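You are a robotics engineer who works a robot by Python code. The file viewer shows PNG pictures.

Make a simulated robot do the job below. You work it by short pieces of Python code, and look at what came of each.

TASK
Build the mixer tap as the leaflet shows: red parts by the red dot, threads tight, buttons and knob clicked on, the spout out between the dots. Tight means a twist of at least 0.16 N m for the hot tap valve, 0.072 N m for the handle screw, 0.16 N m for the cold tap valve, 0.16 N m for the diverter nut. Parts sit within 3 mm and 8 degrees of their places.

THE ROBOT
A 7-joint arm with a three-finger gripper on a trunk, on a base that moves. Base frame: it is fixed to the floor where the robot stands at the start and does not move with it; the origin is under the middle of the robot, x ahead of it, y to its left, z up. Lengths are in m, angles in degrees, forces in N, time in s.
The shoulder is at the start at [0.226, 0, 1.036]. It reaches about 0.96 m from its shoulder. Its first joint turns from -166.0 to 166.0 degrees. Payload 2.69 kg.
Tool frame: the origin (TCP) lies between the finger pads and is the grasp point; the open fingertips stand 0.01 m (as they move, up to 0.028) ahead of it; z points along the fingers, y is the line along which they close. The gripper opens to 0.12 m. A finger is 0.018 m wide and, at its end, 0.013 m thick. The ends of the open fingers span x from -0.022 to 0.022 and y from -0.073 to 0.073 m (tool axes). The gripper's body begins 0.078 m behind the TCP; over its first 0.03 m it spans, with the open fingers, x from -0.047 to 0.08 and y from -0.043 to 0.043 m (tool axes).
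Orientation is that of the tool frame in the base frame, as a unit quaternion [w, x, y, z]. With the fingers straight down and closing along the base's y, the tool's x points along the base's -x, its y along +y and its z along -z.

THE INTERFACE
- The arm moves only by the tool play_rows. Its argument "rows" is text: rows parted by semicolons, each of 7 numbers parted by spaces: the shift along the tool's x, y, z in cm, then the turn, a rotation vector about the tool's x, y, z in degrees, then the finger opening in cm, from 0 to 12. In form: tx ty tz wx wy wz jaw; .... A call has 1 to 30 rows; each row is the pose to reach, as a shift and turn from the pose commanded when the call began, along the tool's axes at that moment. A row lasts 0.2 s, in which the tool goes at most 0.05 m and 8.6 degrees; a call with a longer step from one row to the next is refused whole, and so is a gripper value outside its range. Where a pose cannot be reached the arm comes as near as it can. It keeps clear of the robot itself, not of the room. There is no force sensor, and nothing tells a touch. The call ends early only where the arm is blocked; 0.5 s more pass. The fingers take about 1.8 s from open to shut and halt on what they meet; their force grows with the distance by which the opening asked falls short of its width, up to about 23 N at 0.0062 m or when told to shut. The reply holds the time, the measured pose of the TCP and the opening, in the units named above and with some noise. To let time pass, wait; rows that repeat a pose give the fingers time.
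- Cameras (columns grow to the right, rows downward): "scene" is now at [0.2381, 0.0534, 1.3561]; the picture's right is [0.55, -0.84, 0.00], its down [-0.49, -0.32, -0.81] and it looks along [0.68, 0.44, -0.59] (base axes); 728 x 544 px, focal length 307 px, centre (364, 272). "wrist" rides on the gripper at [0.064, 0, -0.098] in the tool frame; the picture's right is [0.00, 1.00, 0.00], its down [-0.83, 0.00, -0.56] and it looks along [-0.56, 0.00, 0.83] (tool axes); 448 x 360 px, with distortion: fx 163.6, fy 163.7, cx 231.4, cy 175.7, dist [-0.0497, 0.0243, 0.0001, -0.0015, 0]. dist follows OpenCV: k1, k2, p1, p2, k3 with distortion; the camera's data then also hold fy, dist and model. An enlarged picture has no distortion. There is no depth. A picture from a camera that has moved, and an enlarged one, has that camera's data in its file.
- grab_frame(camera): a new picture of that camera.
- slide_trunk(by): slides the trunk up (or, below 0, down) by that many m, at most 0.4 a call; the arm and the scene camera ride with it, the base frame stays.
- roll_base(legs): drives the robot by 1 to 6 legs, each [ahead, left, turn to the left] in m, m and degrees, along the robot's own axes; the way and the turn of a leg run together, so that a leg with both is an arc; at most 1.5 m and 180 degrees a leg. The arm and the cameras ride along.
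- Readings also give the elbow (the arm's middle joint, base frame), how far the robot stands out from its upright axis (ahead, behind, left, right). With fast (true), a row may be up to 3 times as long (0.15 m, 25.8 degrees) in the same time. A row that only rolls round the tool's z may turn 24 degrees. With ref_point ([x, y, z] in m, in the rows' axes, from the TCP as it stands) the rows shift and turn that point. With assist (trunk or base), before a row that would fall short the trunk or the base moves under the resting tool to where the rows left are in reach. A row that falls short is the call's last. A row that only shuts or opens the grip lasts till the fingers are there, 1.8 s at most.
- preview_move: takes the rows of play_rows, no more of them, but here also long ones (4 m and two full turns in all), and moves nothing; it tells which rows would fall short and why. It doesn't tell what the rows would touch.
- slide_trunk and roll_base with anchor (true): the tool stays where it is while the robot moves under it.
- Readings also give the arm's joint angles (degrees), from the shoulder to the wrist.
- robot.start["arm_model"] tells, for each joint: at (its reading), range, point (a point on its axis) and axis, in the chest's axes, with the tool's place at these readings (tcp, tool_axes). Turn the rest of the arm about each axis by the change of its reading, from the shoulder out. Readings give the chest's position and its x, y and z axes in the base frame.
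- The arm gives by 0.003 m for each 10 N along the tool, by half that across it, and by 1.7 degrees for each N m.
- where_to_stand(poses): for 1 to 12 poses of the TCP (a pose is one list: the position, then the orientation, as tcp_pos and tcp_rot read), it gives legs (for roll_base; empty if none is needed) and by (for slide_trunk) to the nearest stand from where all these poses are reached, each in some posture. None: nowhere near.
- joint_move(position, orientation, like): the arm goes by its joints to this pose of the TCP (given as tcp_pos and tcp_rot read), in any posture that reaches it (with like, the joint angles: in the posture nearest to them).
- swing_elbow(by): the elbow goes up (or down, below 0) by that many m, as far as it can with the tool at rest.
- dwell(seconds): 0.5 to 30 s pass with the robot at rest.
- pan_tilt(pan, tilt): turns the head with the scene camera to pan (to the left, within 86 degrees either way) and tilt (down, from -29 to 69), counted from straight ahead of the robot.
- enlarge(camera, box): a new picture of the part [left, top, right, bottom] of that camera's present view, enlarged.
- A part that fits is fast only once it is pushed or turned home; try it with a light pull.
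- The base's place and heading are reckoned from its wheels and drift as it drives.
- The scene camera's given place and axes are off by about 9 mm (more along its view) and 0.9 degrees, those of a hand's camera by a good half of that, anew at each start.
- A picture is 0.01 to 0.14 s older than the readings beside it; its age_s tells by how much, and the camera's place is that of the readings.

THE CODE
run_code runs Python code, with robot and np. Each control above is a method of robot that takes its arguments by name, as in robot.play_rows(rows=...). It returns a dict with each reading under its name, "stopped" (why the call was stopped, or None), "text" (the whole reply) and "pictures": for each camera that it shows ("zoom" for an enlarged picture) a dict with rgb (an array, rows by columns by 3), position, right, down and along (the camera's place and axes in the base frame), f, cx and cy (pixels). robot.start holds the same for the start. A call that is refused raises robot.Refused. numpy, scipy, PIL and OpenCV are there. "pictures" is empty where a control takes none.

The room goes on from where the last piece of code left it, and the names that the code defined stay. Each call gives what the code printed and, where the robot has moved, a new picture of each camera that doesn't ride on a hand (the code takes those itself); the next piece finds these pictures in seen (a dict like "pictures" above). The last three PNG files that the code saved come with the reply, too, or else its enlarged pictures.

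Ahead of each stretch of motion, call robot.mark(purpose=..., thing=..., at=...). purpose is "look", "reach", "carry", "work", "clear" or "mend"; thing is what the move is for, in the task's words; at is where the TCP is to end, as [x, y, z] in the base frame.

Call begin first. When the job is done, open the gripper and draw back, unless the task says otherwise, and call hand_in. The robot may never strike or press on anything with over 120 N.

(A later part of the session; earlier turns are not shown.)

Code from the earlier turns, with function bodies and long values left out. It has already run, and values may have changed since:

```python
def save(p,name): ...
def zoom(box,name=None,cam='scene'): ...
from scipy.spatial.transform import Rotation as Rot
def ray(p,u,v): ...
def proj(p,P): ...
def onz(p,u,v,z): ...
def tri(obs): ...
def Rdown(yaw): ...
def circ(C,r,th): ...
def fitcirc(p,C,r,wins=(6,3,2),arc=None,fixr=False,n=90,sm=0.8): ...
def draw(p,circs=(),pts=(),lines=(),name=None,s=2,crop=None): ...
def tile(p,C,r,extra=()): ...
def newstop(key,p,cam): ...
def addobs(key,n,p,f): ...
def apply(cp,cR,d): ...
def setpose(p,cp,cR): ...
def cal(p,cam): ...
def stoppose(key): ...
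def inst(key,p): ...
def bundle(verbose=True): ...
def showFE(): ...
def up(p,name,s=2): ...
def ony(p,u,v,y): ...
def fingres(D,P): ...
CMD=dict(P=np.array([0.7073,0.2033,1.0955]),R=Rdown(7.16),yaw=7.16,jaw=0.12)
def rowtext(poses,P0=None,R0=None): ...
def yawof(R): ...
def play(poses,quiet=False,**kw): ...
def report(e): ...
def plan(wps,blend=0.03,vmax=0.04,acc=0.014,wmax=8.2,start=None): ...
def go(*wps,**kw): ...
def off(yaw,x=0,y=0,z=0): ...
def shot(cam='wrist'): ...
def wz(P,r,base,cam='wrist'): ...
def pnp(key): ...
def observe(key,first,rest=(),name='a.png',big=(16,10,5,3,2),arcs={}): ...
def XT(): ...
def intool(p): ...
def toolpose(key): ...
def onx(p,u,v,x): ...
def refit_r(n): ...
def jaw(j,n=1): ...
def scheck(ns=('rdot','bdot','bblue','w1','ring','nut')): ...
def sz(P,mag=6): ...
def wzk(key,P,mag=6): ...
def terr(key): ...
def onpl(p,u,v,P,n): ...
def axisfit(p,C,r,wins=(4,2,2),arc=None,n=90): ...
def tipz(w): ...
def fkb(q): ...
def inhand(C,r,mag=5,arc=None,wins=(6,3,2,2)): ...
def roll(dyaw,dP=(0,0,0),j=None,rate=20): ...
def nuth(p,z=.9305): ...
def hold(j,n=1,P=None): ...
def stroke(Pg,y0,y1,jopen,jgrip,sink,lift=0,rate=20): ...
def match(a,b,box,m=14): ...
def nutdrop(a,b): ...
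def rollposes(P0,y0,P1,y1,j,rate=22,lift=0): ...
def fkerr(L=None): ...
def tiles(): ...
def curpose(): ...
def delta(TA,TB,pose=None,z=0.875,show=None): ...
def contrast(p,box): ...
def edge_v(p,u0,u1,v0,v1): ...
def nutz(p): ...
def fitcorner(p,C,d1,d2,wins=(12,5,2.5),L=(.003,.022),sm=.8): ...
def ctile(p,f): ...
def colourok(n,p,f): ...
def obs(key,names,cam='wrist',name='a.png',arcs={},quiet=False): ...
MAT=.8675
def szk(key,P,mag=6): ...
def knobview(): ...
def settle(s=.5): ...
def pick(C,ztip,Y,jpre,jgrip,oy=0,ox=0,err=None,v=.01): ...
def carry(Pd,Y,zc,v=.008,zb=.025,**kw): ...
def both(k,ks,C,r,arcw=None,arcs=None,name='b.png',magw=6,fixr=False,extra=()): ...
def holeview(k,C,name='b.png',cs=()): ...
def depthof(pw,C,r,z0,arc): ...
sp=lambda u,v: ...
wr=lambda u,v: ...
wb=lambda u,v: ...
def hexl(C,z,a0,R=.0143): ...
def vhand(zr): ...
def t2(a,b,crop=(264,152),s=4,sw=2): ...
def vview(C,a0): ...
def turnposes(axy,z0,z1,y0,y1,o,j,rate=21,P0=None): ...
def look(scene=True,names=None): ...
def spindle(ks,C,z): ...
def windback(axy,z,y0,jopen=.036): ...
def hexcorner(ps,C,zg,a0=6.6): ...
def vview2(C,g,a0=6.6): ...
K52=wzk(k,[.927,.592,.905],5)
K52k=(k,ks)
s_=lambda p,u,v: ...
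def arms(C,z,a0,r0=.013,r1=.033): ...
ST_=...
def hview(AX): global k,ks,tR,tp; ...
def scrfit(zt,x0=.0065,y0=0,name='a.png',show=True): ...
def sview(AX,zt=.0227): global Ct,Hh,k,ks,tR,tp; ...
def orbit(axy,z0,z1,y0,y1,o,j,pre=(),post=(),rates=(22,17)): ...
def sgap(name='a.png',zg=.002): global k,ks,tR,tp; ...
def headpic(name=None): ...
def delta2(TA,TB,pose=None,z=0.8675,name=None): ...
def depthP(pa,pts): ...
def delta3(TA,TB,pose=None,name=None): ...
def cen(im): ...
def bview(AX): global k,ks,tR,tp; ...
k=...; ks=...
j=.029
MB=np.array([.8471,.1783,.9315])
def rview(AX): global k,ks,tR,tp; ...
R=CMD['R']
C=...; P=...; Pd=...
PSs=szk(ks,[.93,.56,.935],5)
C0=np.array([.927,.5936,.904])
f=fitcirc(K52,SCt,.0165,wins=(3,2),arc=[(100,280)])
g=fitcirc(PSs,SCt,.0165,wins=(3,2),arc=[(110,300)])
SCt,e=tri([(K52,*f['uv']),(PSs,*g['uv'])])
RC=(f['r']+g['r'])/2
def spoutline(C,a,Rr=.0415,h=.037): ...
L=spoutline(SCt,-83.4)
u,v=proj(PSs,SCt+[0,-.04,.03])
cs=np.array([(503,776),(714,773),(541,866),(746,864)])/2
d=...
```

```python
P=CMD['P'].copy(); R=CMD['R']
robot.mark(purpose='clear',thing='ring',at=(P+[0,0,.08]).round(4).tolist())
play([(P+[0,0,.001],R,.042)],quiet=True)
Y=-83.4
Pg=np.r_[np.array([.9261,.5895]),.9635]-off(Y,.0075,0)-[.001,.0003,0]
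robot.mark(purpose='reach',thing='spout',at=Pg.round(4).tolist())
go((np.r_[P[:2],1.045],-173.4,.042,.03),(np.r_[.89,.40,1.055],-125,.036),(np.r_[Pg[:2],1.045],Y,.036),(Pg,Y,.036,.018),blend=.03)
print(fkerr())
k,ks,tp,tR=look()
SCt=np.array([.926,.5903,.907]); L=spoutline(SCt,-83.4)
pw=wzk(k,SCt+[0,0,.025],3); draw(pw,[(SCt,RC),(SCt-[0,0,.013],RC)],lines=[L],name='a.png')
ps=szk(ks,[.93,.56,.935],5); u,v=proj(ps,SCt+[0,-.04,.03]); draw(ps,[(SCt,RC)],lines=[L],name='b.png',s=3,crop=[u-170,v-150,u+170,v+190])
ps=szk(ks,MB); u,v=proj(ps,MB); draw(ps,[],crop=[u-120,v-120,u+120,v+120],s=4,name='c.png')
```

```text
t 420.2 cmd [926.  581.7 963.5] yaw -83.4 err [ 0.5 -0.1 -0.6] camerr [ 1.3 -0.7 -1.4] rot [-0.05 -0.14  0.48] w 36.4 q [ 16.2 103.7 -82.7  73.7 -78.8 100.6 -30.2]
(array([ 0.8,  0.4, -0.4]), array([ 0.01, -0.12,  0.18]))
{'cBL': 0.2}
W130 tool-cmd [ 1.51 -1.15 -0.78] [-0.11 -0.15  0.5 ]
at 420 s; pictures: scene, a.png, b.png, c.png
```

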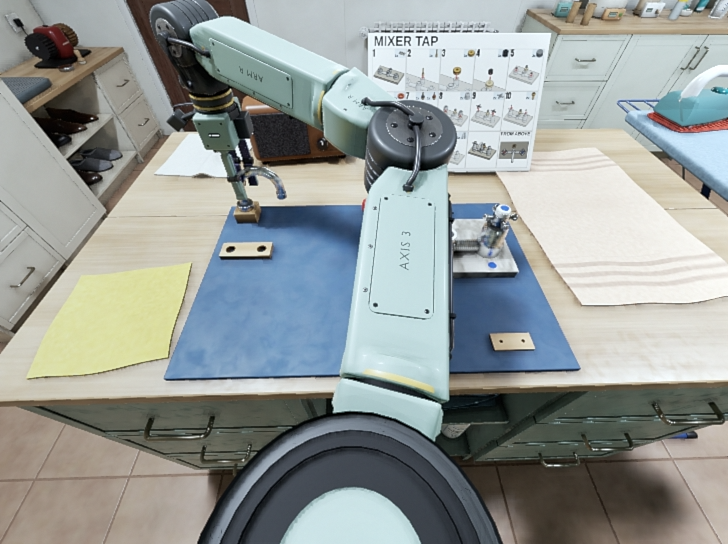

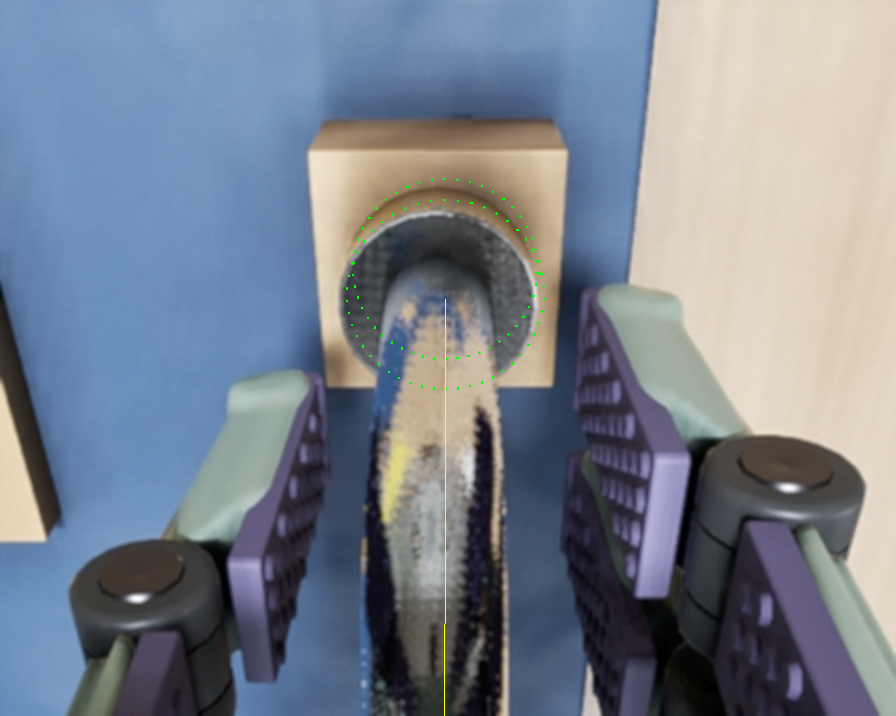

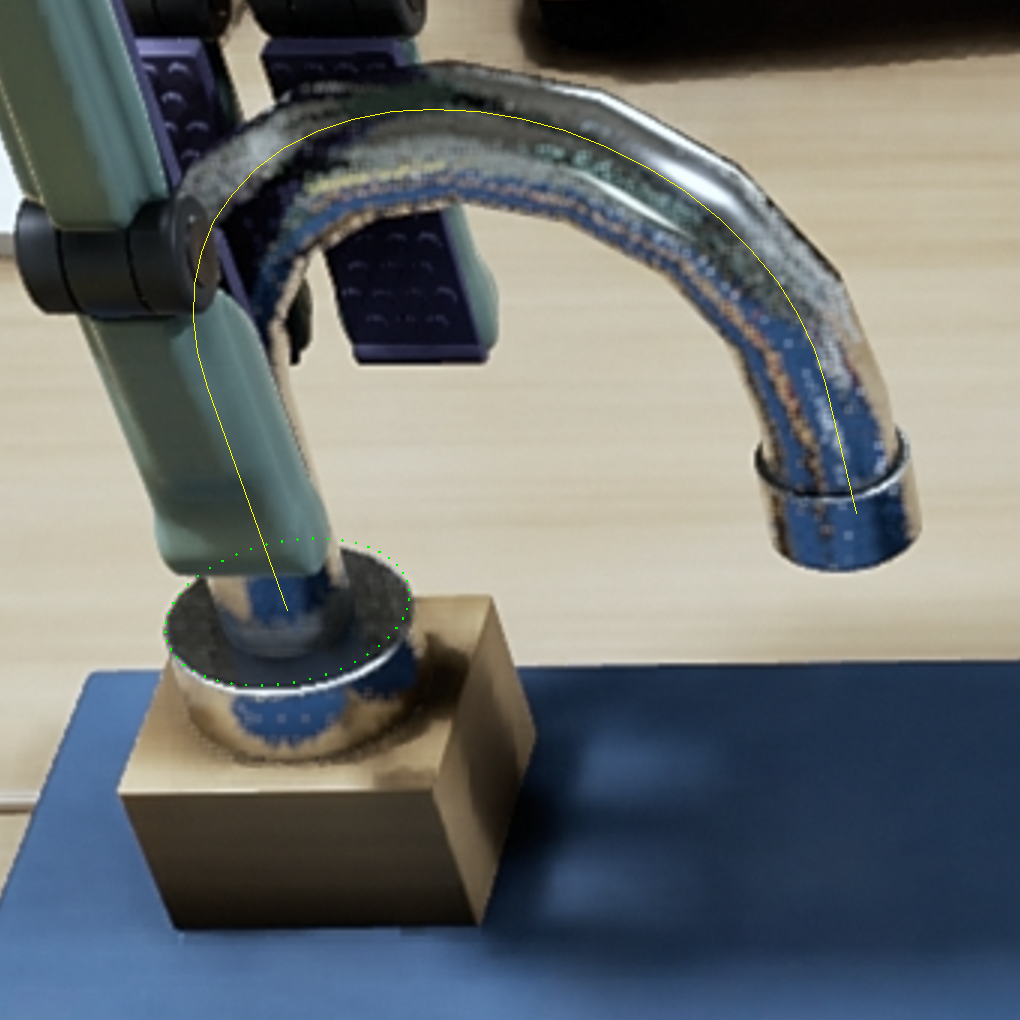

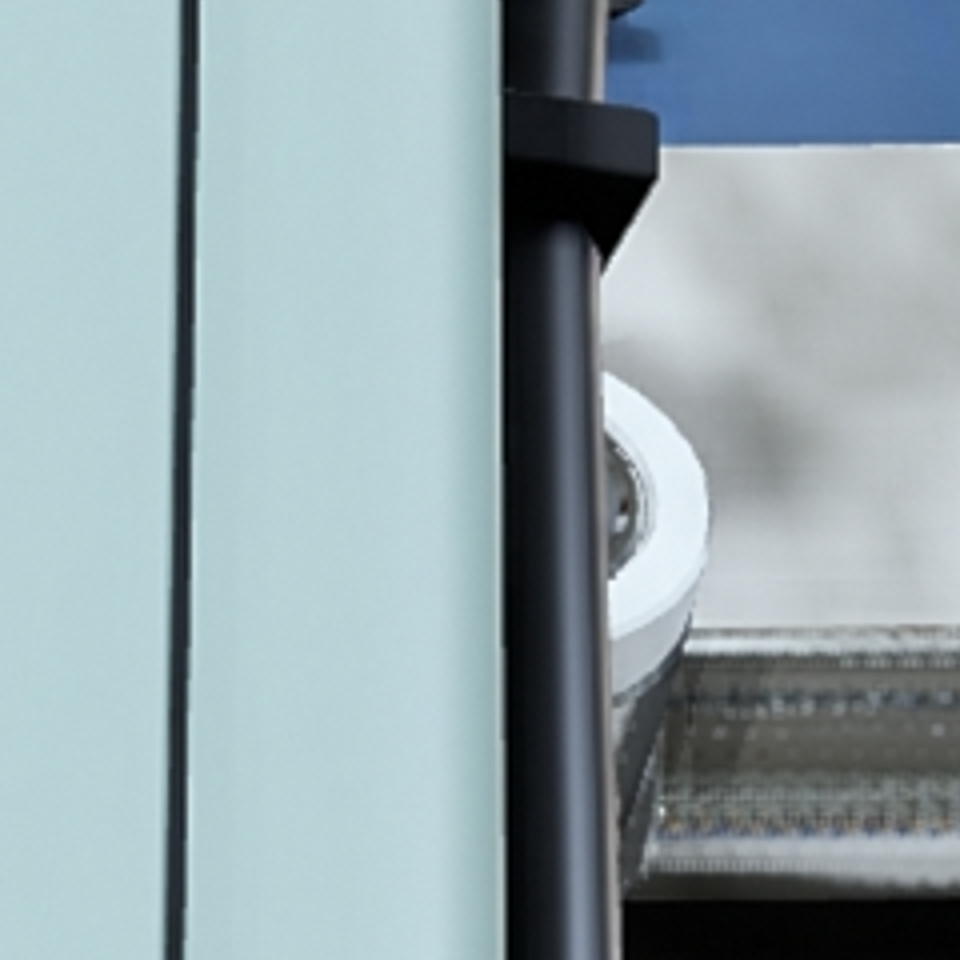

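```python
f=fitcirc(pw,SCt+[-.001,-.002,0],.0165,wins=(6,3,2),arc=[(0,190)]); g=fitcirc(ps,SCt,.0165,wins=(4,2,2),arc=[(130,330)])
SCt,e=tri([(pw,*f['uv']),(ps,*g['uv'])]); print(SCt*1e3,e,f['r'],g['r'],'in tool',tR.T@(SCt-tp)*1e3)
Pg=CMD['P']+off(Y,0,-.001)
robot.mark(purpose='reach',thing='spout',at=Pg.round(4).tolist())
j=.009
play([(Pg,CMD['R'],.03),(Pg,CMD['R'],.024),(Pg,CMD['R'],j)])
print(fkerr())
k,ks,tp,tR=look(); L=spoutline(SCt,-83.4)
pw=wzk(k,SCt+[0,0,.025],3); draw(pw,[(SCt,RC),(SCt-[0,0,.013],RC)],lines=[L],name='a.png')
ps=szk(ks,[.93,.56,.935],5); u,v=proj(ps,SCt+[0,-.04,.03]); draw(ps,[(SCt,RC)],lines=[L],name='b.png',s=3,crop=[u-170,v-150,u+170,v+190])
f=fitcirc(pw,SCt,.0165,wins=(6,3,2),arc=[(20,170)],fixr=True); g=fitcirc(ps,SCt,.0165,wins=(4,2,2),arc=[(130,330)],fixr=True)
S2,e=tri([(pw,*f['uv']),(ps,*g['uv'])]); ST_=tR.T@(S2-tp); print(S2*1e3,e,'in tool',ST_*1e3)
```

```text
Traceback (most recent call last):
  File "code195", line 2, in <module>
    SCt,e=tri([(pw,*f['uv']),(ps,*g['uv'])]); print(SCt*1e3,e,f['r'],g['r'],'in tool',tR.T@(SCt-tp)*1e3)
                                  ~^^^^^^
TypeError: 'NoneType' object is not subscriptable
at 420 s; pictures: none, as the robot has not moved
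```

```python
ps=szk(ks,[.93,.56,.935],5)
f=fitcirc(pw,SCt+[-.001,-.002,0],.0165,wins=(6,3,2),arc=[(0,190)]); g=fitcirc(ps,SCt,.0165,wins=(4,2,2),arc=[(130,330)])
SCt,e=tri([(pw,*f['uv']),(ps,*g['uv'])]); print(SCt*1e3,e,f['r'],g['r'],'in tool',tR.T@(SCt-tp)*1e3)
Pg=CMD['P']+off(Y,0,-.001)
robot.mark(purpose='reach',thing='spout',at=Pg.round(4).tolist())
j=.009
play([(Pg,CMD['R'],.03),(Pg,CMD['R'],.024),(Pg,CMD['R'],j)])
print(fkerr())
k,ks,tp,tR=look(); L=spoutline(SCt,-83.4)
pw=wzk(k,SCt+[0,0,.025],3); draw(pw,[(SCt,RC),(SCt-[0,0,.013],RC)],lines=[L],name='a.png')
ps=szk(ks,[.93,.56,.935],5); u,v=proj(ps,SCt+[0,-.04,.03]); draw(ps,[(SCt,RC)],lines=[L],name='b.png',s=3,crop=[u-170,v-150,u+170,v+190])
f=fitcirc(pw,SCt,.0165,wins=(6,3,2),arc=[(20,170)],fixr=True); g=fitcirc(ps,SCt,.0165,wins=(4,2,2),arc=[(130,330)],fixr=True)
S2,e=tri([(pw,*f['uv']),(ps,*g['uv'])]); ST_=tR.T@(S2-tp); print(S2*1e3,e,'in tool',ST_*1e3)
```

```text
[924.5561 588.3483 907.2679] [0.4, 0.4] 0.016452386358982628 0.015916856842017033 in tool [ 8.1795 -2.0663 55.4243]
t 421.7 cmd [925.  581.6 963.5] yaw -83.4 err [0.6 0.8 0.9] camerr [ 1.4  0.1 -0.2] rot [ 0.04 -0.18  0.44] w 17.9 q [ 16.4 103.7 -82.7  74.1 -78.8 100.6 -30. ]
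(array([ 0.8, -0.5, -0.9]), array([-0.09, -0.15,  0.16]))
{'cBL': 0.1}
W131 tool-cmd [ 1.48 -0.15  0.19] [-0.   -0.18  0.45]
[925.4342 588.9787 907.0179] [0.1, 0.1] in tool [ 7.5831 -0.2643 56.6663]
at 422 s; pictures: scene, a.png, b.png
```

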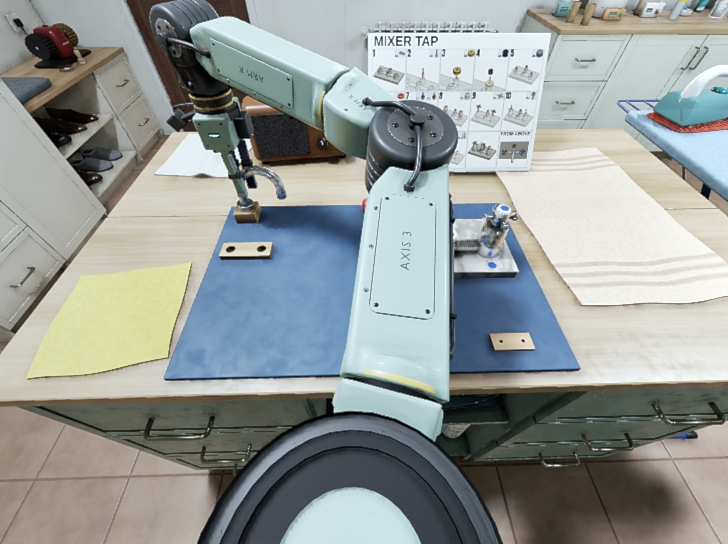

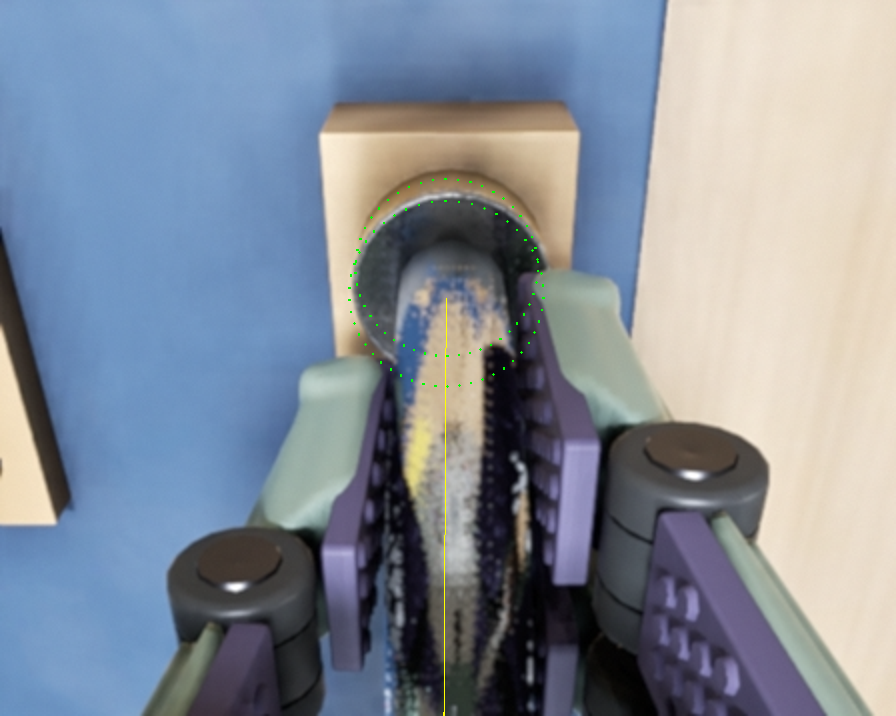

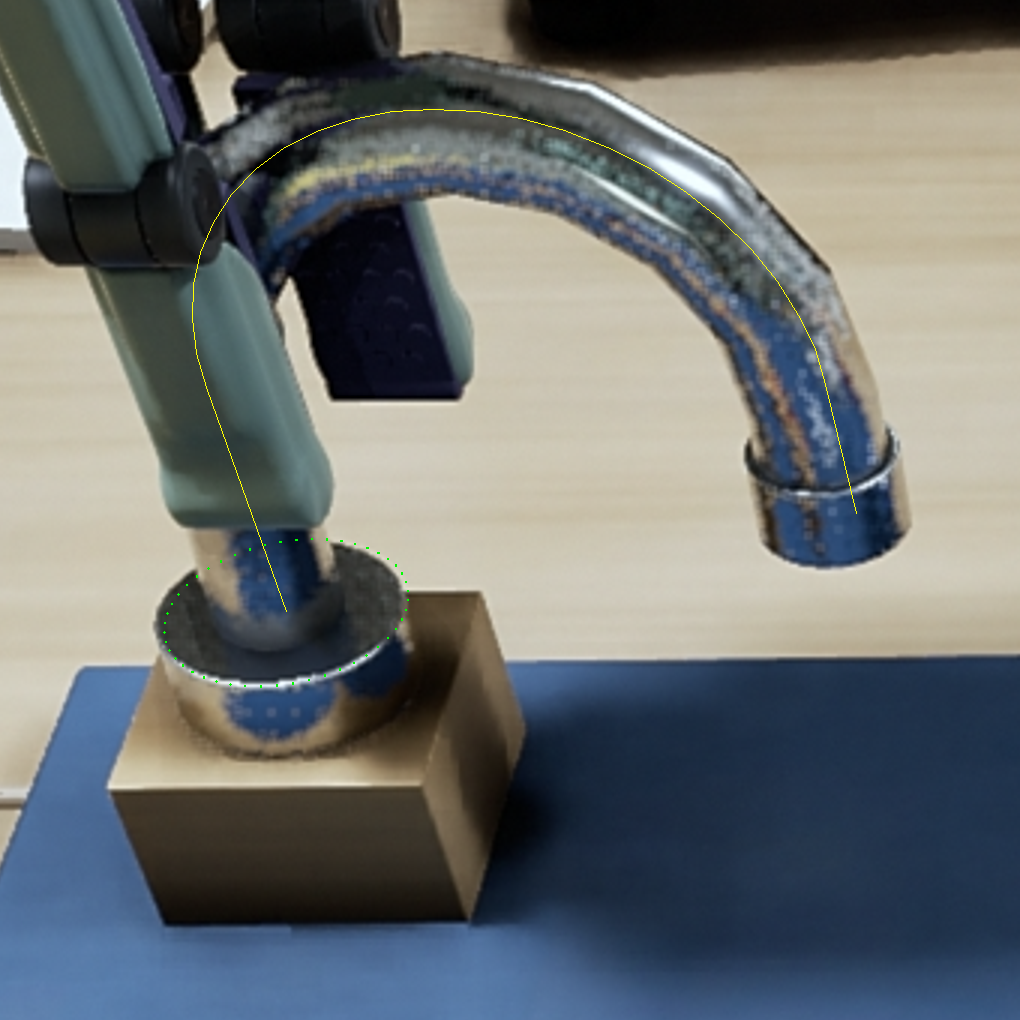

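```python
P=CMD['P'].copy()
robot.mark(purpose='carry',thing='spout',at=[.8407,.1776,1.002])
go((P+[0,0,.024],Y,j,.009),(P+[0,0,.045],Y,j,.015),blend=.01)
print(fkerr())
k,ks,tp,tR=look(); C=tp+tR@ST_; L=spoutline(C,-83.4)
pw=wzk(k,C+[0,0,.015],3.5); draw(pw,[(C,RC),(C-[0,0,.0135],RC)],lines=[L],name='a.png')
ps=szk(ks,C+[0,-.03,.02],5); u,v=proj(ps,C+[0,-.035,.015]); draw(ps,[(C,RC),(C-[0,0,.0135],RC),(C-[0,0,.035],.01)],lines=[L,[C,C-[0,0,.035]]],name='b.png',s=3,crop=[u-170,v-170,u+170,v+170])
PWl,PSl,Cl,tpl,tRl=pw,ps,C,tp,tR
ps=szk(ks,C-[0,0,.01],6); u,v=proj(ps,C-[0,0,.01]); draw(ps,[(C,RC),(C-[0,0,.0135],RC),(C-[0,0,.035],.01)],lines=[[C+[0,0,.03],C-[0,0,.035]]],name='c.png',s=6,crop=[u-80,v-90,u+80,v+90]); PSl6=ps; print(u,v)
```

```text
t 423.1 cmd [ 925.   581.6 1008.5] yaw -83.4 err [0.9 2.4 0.7] camerr [2.2 1.6 0.2] rot [ 0.1  -0.21  0.43] w 17.9 q [ 14.7 107.3 -80.8  69.6 -76.7 104.2 -31.7]
(array([0.9, 0.9, 0.8]), array([ 0.01, -0.17,  0.22]))
{'cFL': 0.8, 'cBL': 1.4}
W132 tool-cmd [2.11 1.54 1.11] [ 0.03 -0.25  0.37]
363.9050279713623 272.0690647589971
at 423 s; pictures: scene, a.png, b.png, c.png
```

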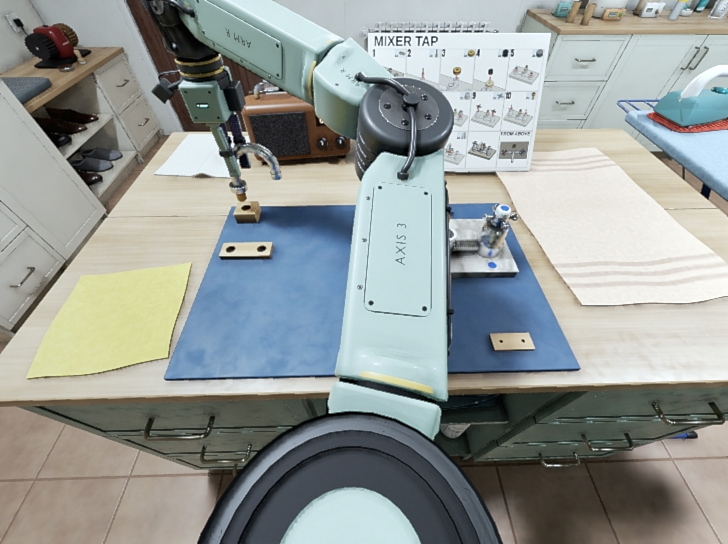

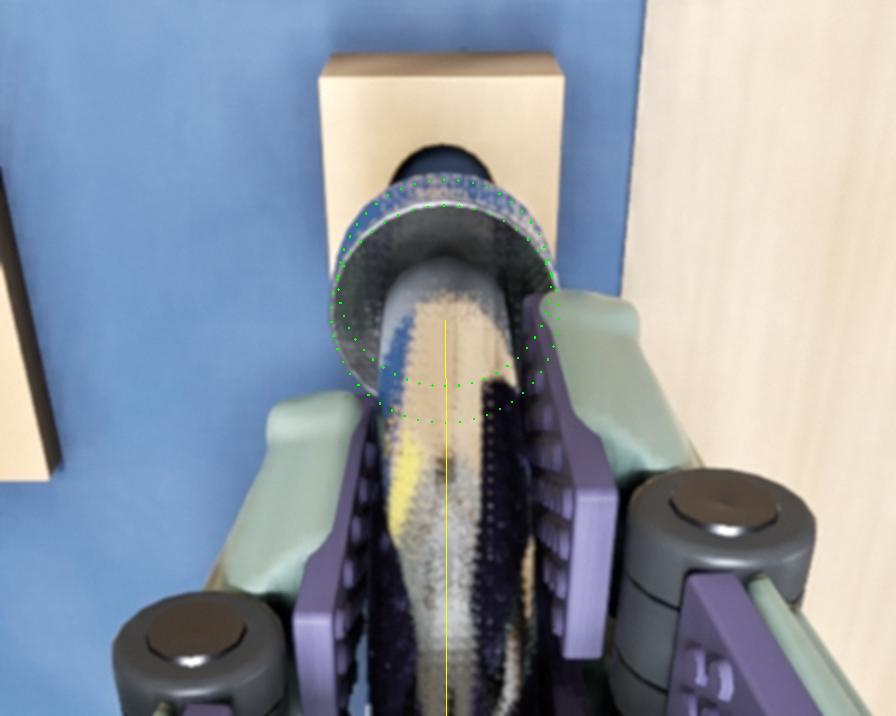

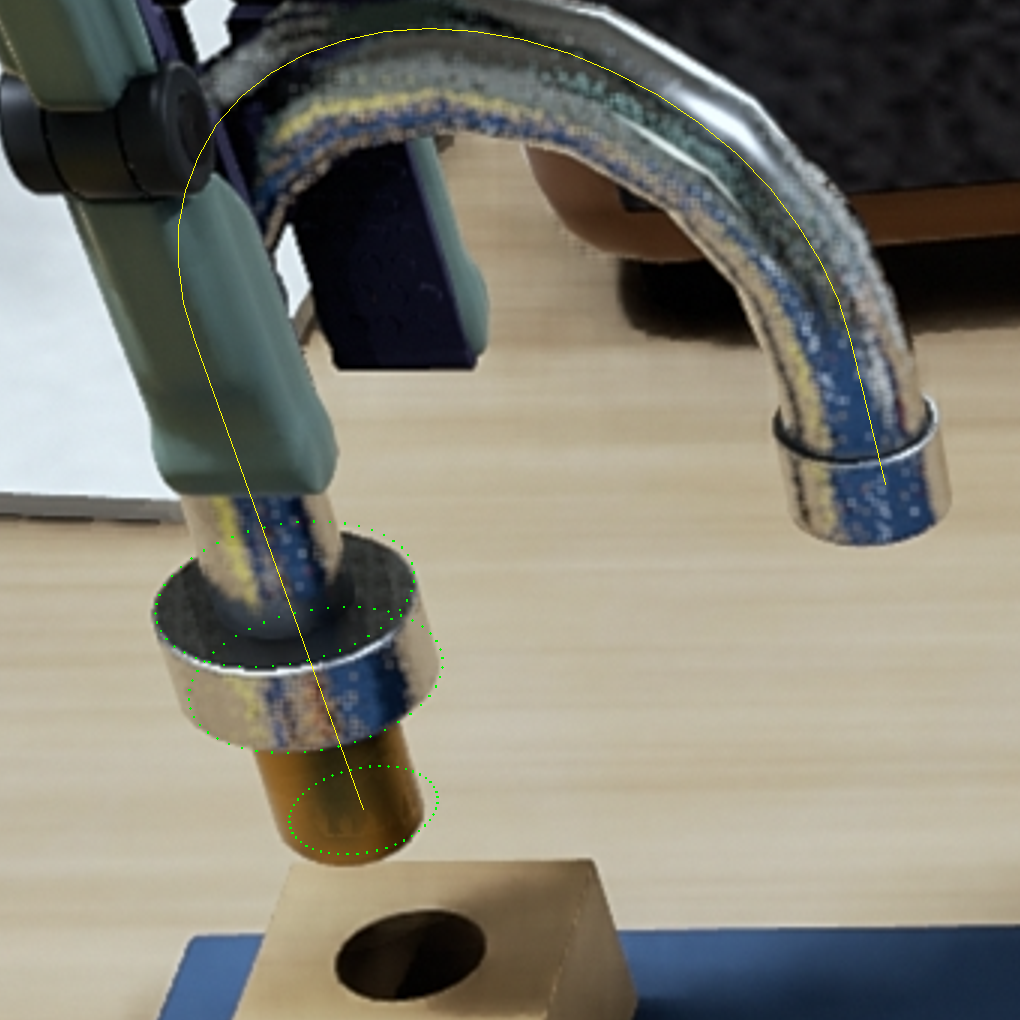

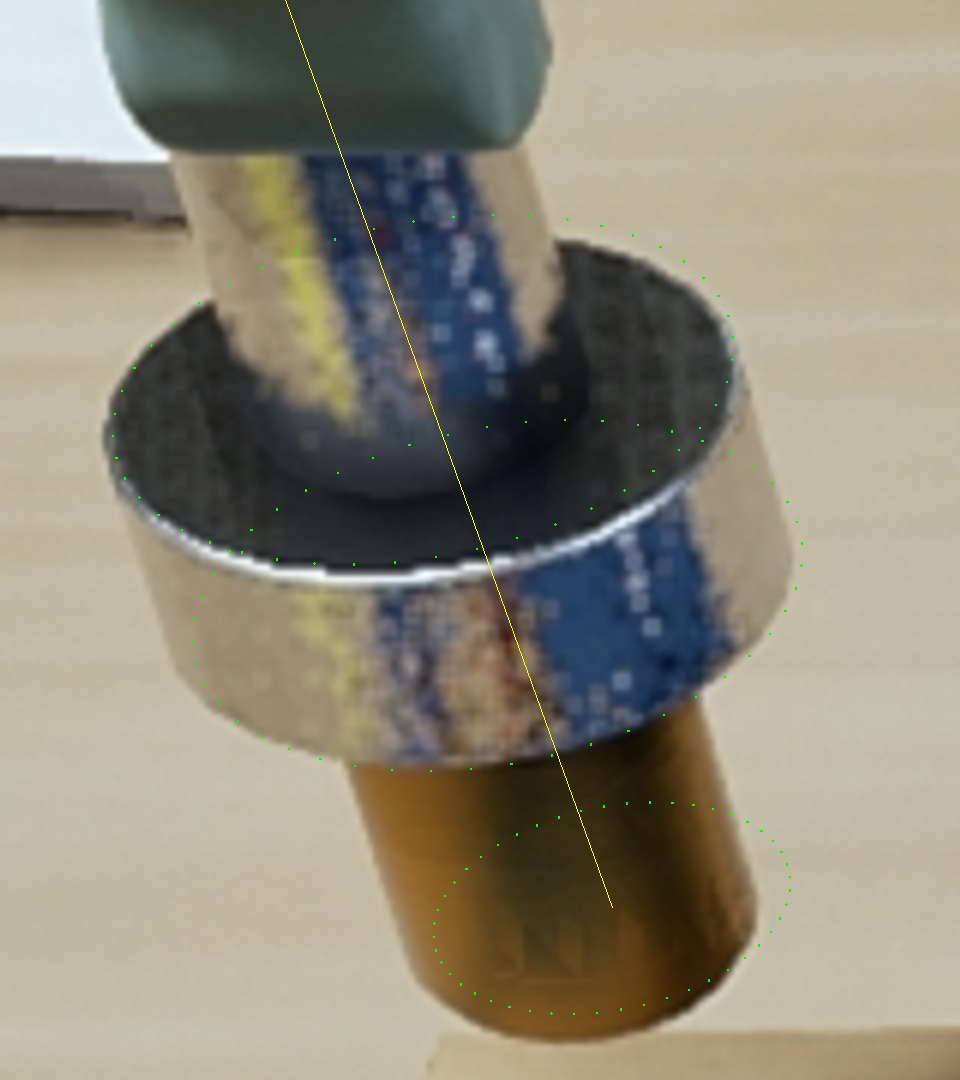

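```python
LEAN=2.8; Y2=-173.4
Ry=lambda a: Rot.from_rotvec([0,np.radians(a),0]).as_matrix()
AXT=np.array([np.sin(np.radians(LEAN)),0,np.cos(np.radians(LEAN))]); CTt=np.array([.0077,-.0001,.0573]); TIP=CTt+AXT*.0358
RP=Rdown(Y2)@Ry(-LEAN); print(RP@AXT)
MB=np.array([.8471,.1783,.9312])
Pd=MB+[0,0,.0045]-RP@TIP-[.001,0,0]
robot.mark(purpose='carry',thing='spout',at=(Pd-[0,0,.027]).round(4).tolist())
P=CMD['P'].copy()
ps_=plan([(np.r_[P[:2]+[-.003,-.015],1.085],Y-4,j,.025),(np.r_[.895,.38,1.105],-135,j,.035),(np.r_[Pd[:2],1.10],Y2,j,.035),(Pd,Y2,j,.014)],blend=.035,acc=.011,wmax=7.8)
n=len(ps_); ps_=[(p,r@Ry(-LEAN*min(1,(i+1)/(.6*n))),jj) for i,(p,r,jj) in enumerate(ps_)]
print(n); play(ps_); print(fkerr())
def spview():
    global k,ks,tp,tR
    k,ks,tp,tR=look(); C=tp+tR@CTt; ax=tR@AXT
    pw=wzk(k,C,4); ps=szk(ks,C-[0,0,.015])
    f=fitcirc(pw,C,.0165,wins=(5,3,2),arc=[(-75,85)],fixr=True); g=fitcirc(ps,C,.0165,wins=(5,3,2),arc=[(80,290)],fixr=True)
    S,e=tri([(pw,*f['uv']),(ps,*g['uv'])]); print('collar top',(S*1e3).round(2),e,round(f['inl'],2),round(g['inl'],2),'in tool',(tR.T@(S-tp)*1e3).round(2),'axis',ax.round(4),'tip-MB',((S+ax*.0358-MB)*1e3).round(2))
    draw(pw,[(S,.0165),(S+ax*.013,.0165),(MB,.018)],name='a.png')
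    u,v=proj(ps,S+ax*.02); draw(ps,[(S,.0165),(S+ax*.013,.0165),(S+ax*.0358,.01),(MB,.0105),(MB,.018)],name='b.png',s=5,crop=[u-95,v-100,u+95,v+110])
    save(szk(ks,S+[-.03,0,.01],3.5),'c.png'); return S
S=spview()
```

```text
[-0. -0. -1.]
20
t 427.6 cmd [ 841.3  177.6 1029.1] yaw -173.4 err [ 1.   1.4 -1.5] camerr [ 1.4  0.5 -2.1] rot [0.07 0.12 0.57] w 17.9 q [ 75.4 109.3 -71.6 100.2 -65.6 106.1  31.4]
(array([ 0.8,  0.7, -1.4]), array([-0.07,  0.11,  0.26]))
{'cBR': 0.1, 'cBL': 0.1}
W133 tool-cmd [ 1.88  0.32 -1.63] [0.05 0.09 0.52]
collar top [848.64 179.12 971.09] [0.2, 0.2] 0.88 0.76 in tool [ 8.44 -0.41 56.03] axis [-0.0016  0.0009 -1.    ] tip-MB [1.48 0.86 4.09]
at 428 s; pictures: scene, a.png, b.png, c.png
```

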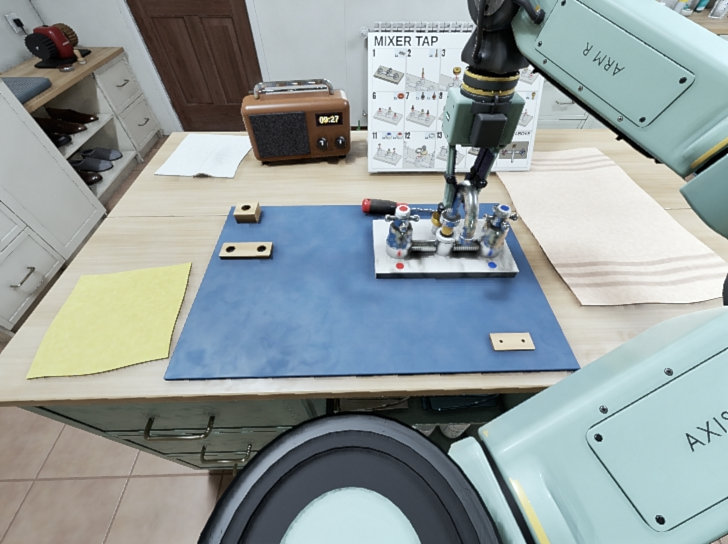

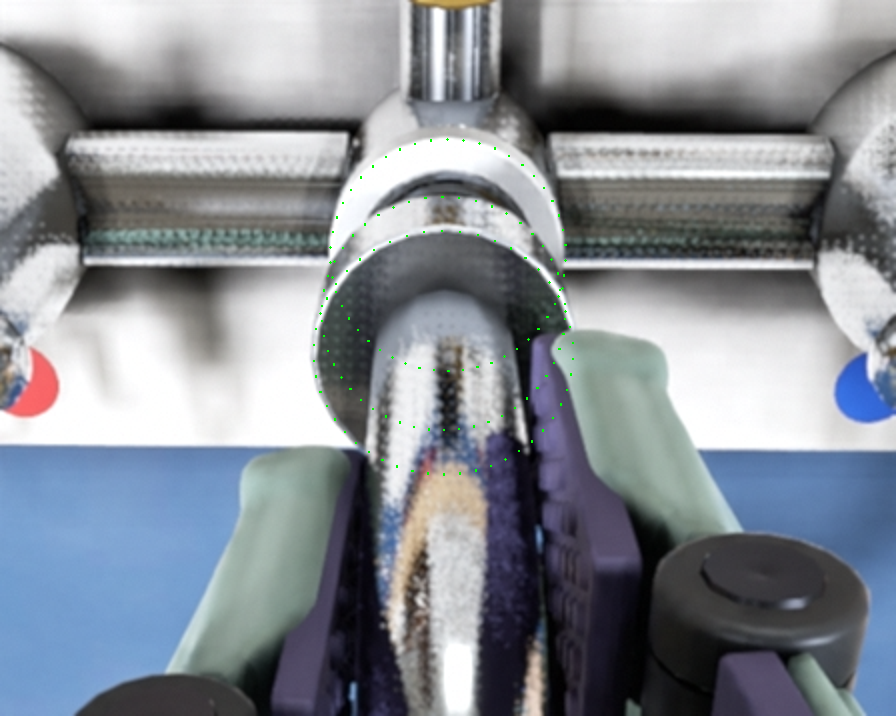

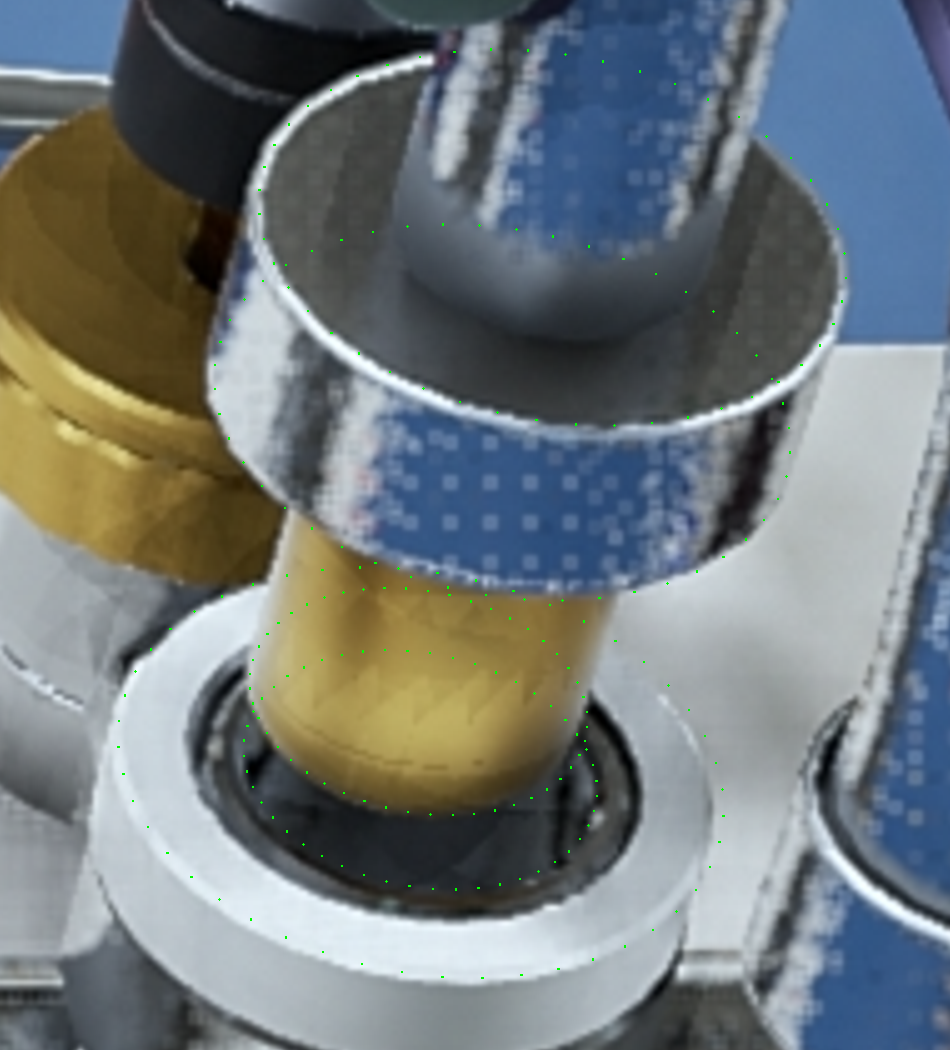

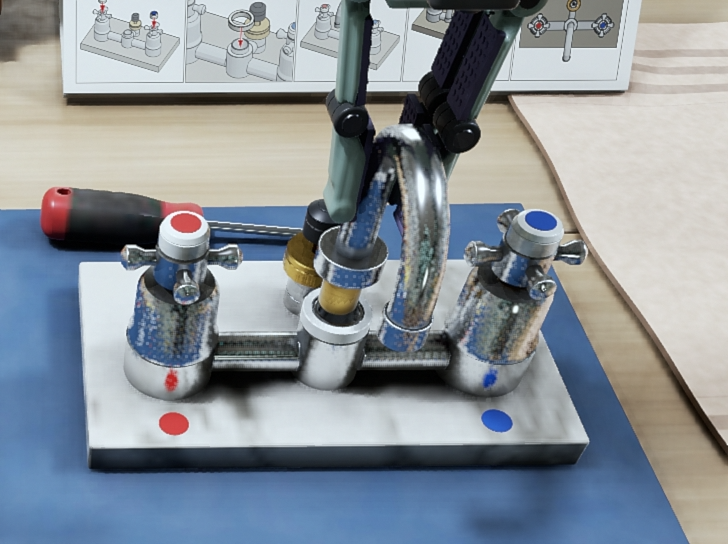

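```python
MB=np.array([.8471,.1786,.9312]); CTt=np.array([.0084,-.0004,.056])
P=CMD['P'].copy(); R=CMD['R']; d=np.array([-.0011,-.0003,-.0085]); Pd=P+d
robot.mark(purpose='carry',thing='spout',at=(Pd-[0,0,.019]).round(4).tolist())
play([(P+d*[.8,.8,.15],R,j),(P+d*[1,1,.4],R,j),(P+d*[1,1,.7],R,j),(P+d*[1,1,.92],R,j),(Pd,R,j)])
print(fkerr()); S=spview()
```

```text
t 428.8 cmd [ 840.2  177.3 1020.6] yaw -173.4 err [ 0.   0.6 -0.5] camerr [ 1.9 -0.8 -1.4] rot [-0.06 -0.06  0.21] w 17.9 q [ 75.9 108.7 -72.1 101.3 -66.1 105.3  31.9]
(array([ 0.5,  0.3, -1.3]), array([-0.04,  0.03, -0.04]))
{'cBR': 0.1, 'cBL': 0.0}
W134 tool-cmd [ 1.56  0.04 -1.5 ] [ 0.   -0.04  0.22]
collar top [847.36 178.34 963.04] [0.2, 0.2] 0.82 0.86 in tool [ 8.42 -0.28 55.73] axis [ 0.0006  0.     -1.    ] tip-MB [ 0.28 -0.26 -3.96]
at 429 s; pictures: scene, a.png, b.png, c.png
```

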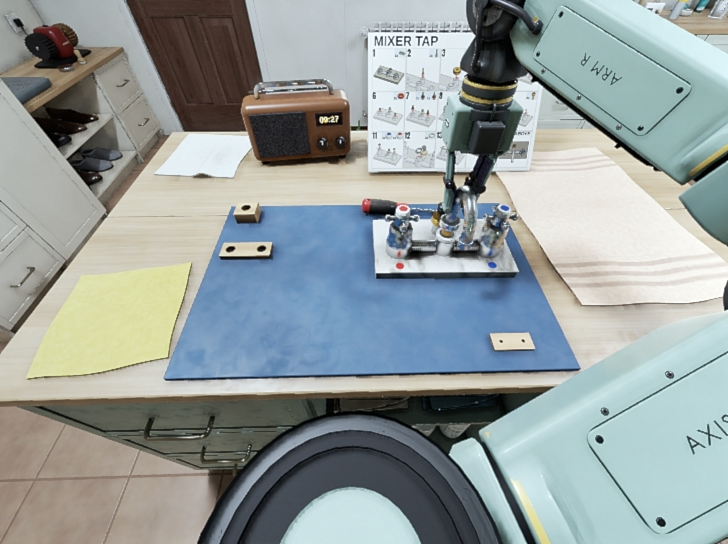

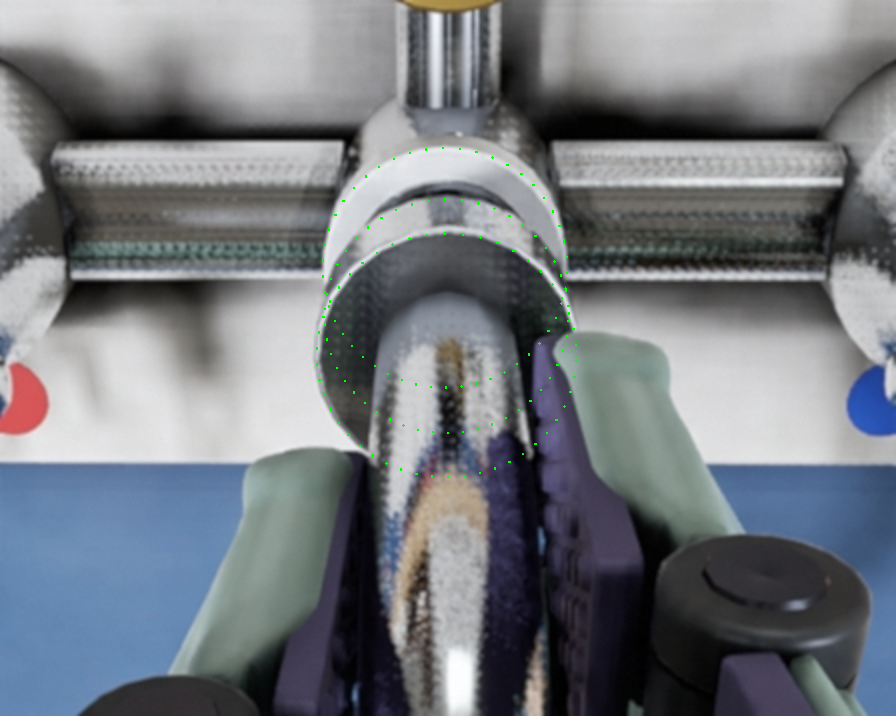

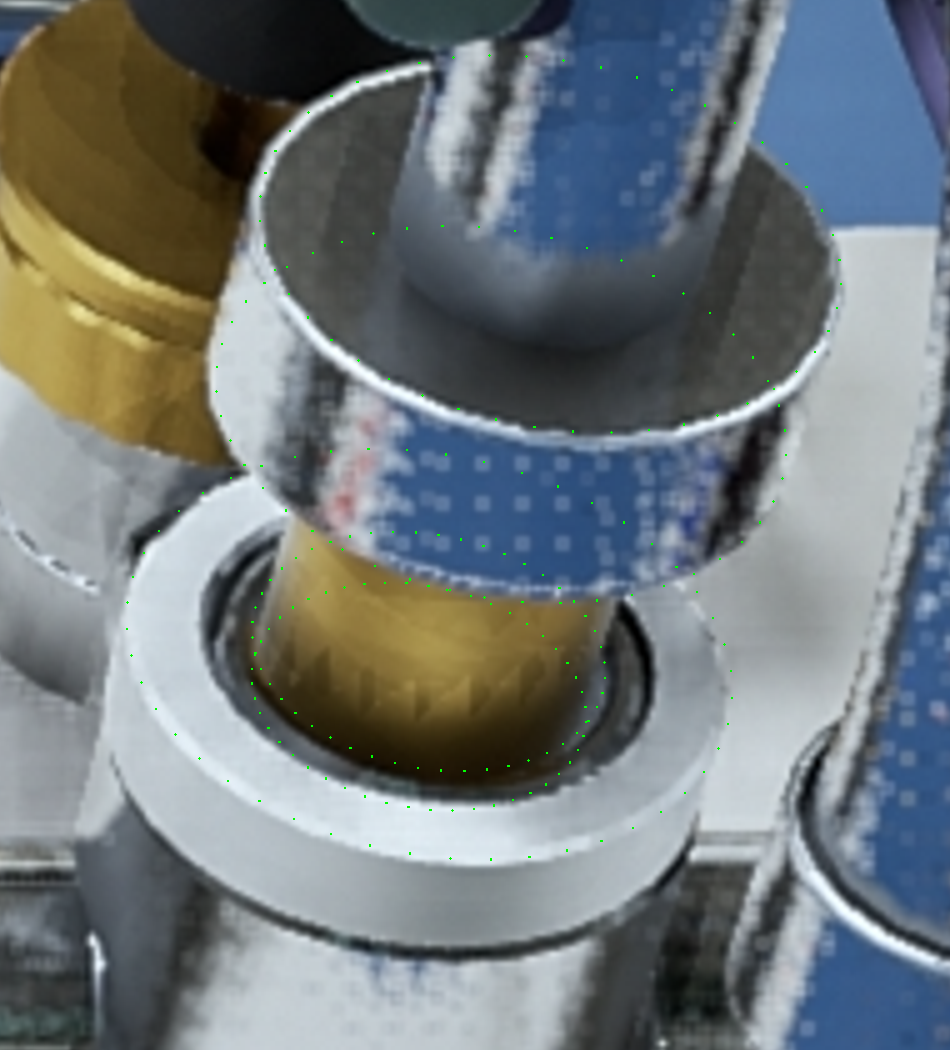

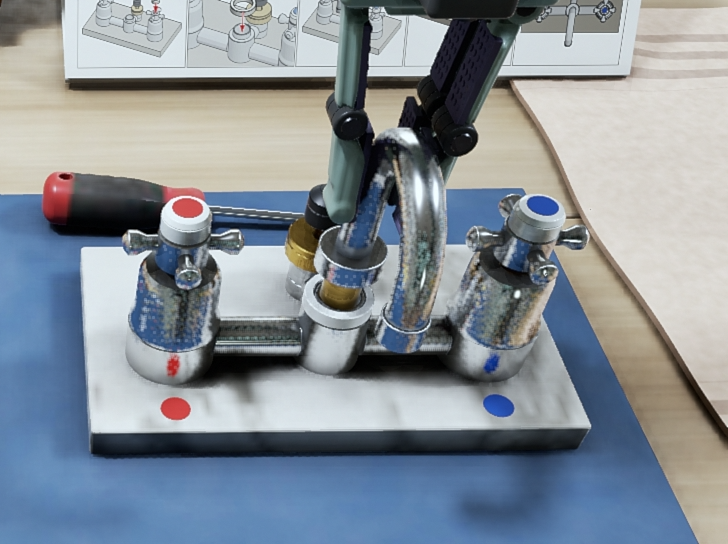

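```python
P=CMD['P'].copy(); d=np.array([0,.0001,-.0205]); Pd=P+d
robot.mark(purpose='work',thing='spout',at=Pd.round(4).tolist())
play([(P+d*t,R,j) for t in (.12,.32,.52,.7,.85,.95,1)])
print(fkerr()); S=spview()
```

```text
t 430.5 cmd [ 840.2  177.4 1000.1] yaw -173.4 err [-0.6  1.3 -0.4] camerr [1.3 0.7 0.1] rot [ 0.07 -0.07  0.21] w 17.9 q [ 76.3 107.3 -73.5 103.2 -67.5 103.7  32.4]
(array([ 0.1,  0.7, -0.1]), array([-0.04, -0.  ,  0.02]))
{'cBR': 0.0, 'cBL': 0.1}
W135 tool-cmd [ 0.98  0.35 -0.2 ] [ 0.05 -0.05  0.22]
collar top [846.96 178.65 943.81] [0.2, 0.2] 0.79 0.93 in tool [ 8.57 -0.12 55.75] axis [ 0.0009  0.0008 -1.    ] tip-MB [ -0.11   0.08 -23.19]
at 431 s; pictures: scene, a.png, b.png, c.png
```

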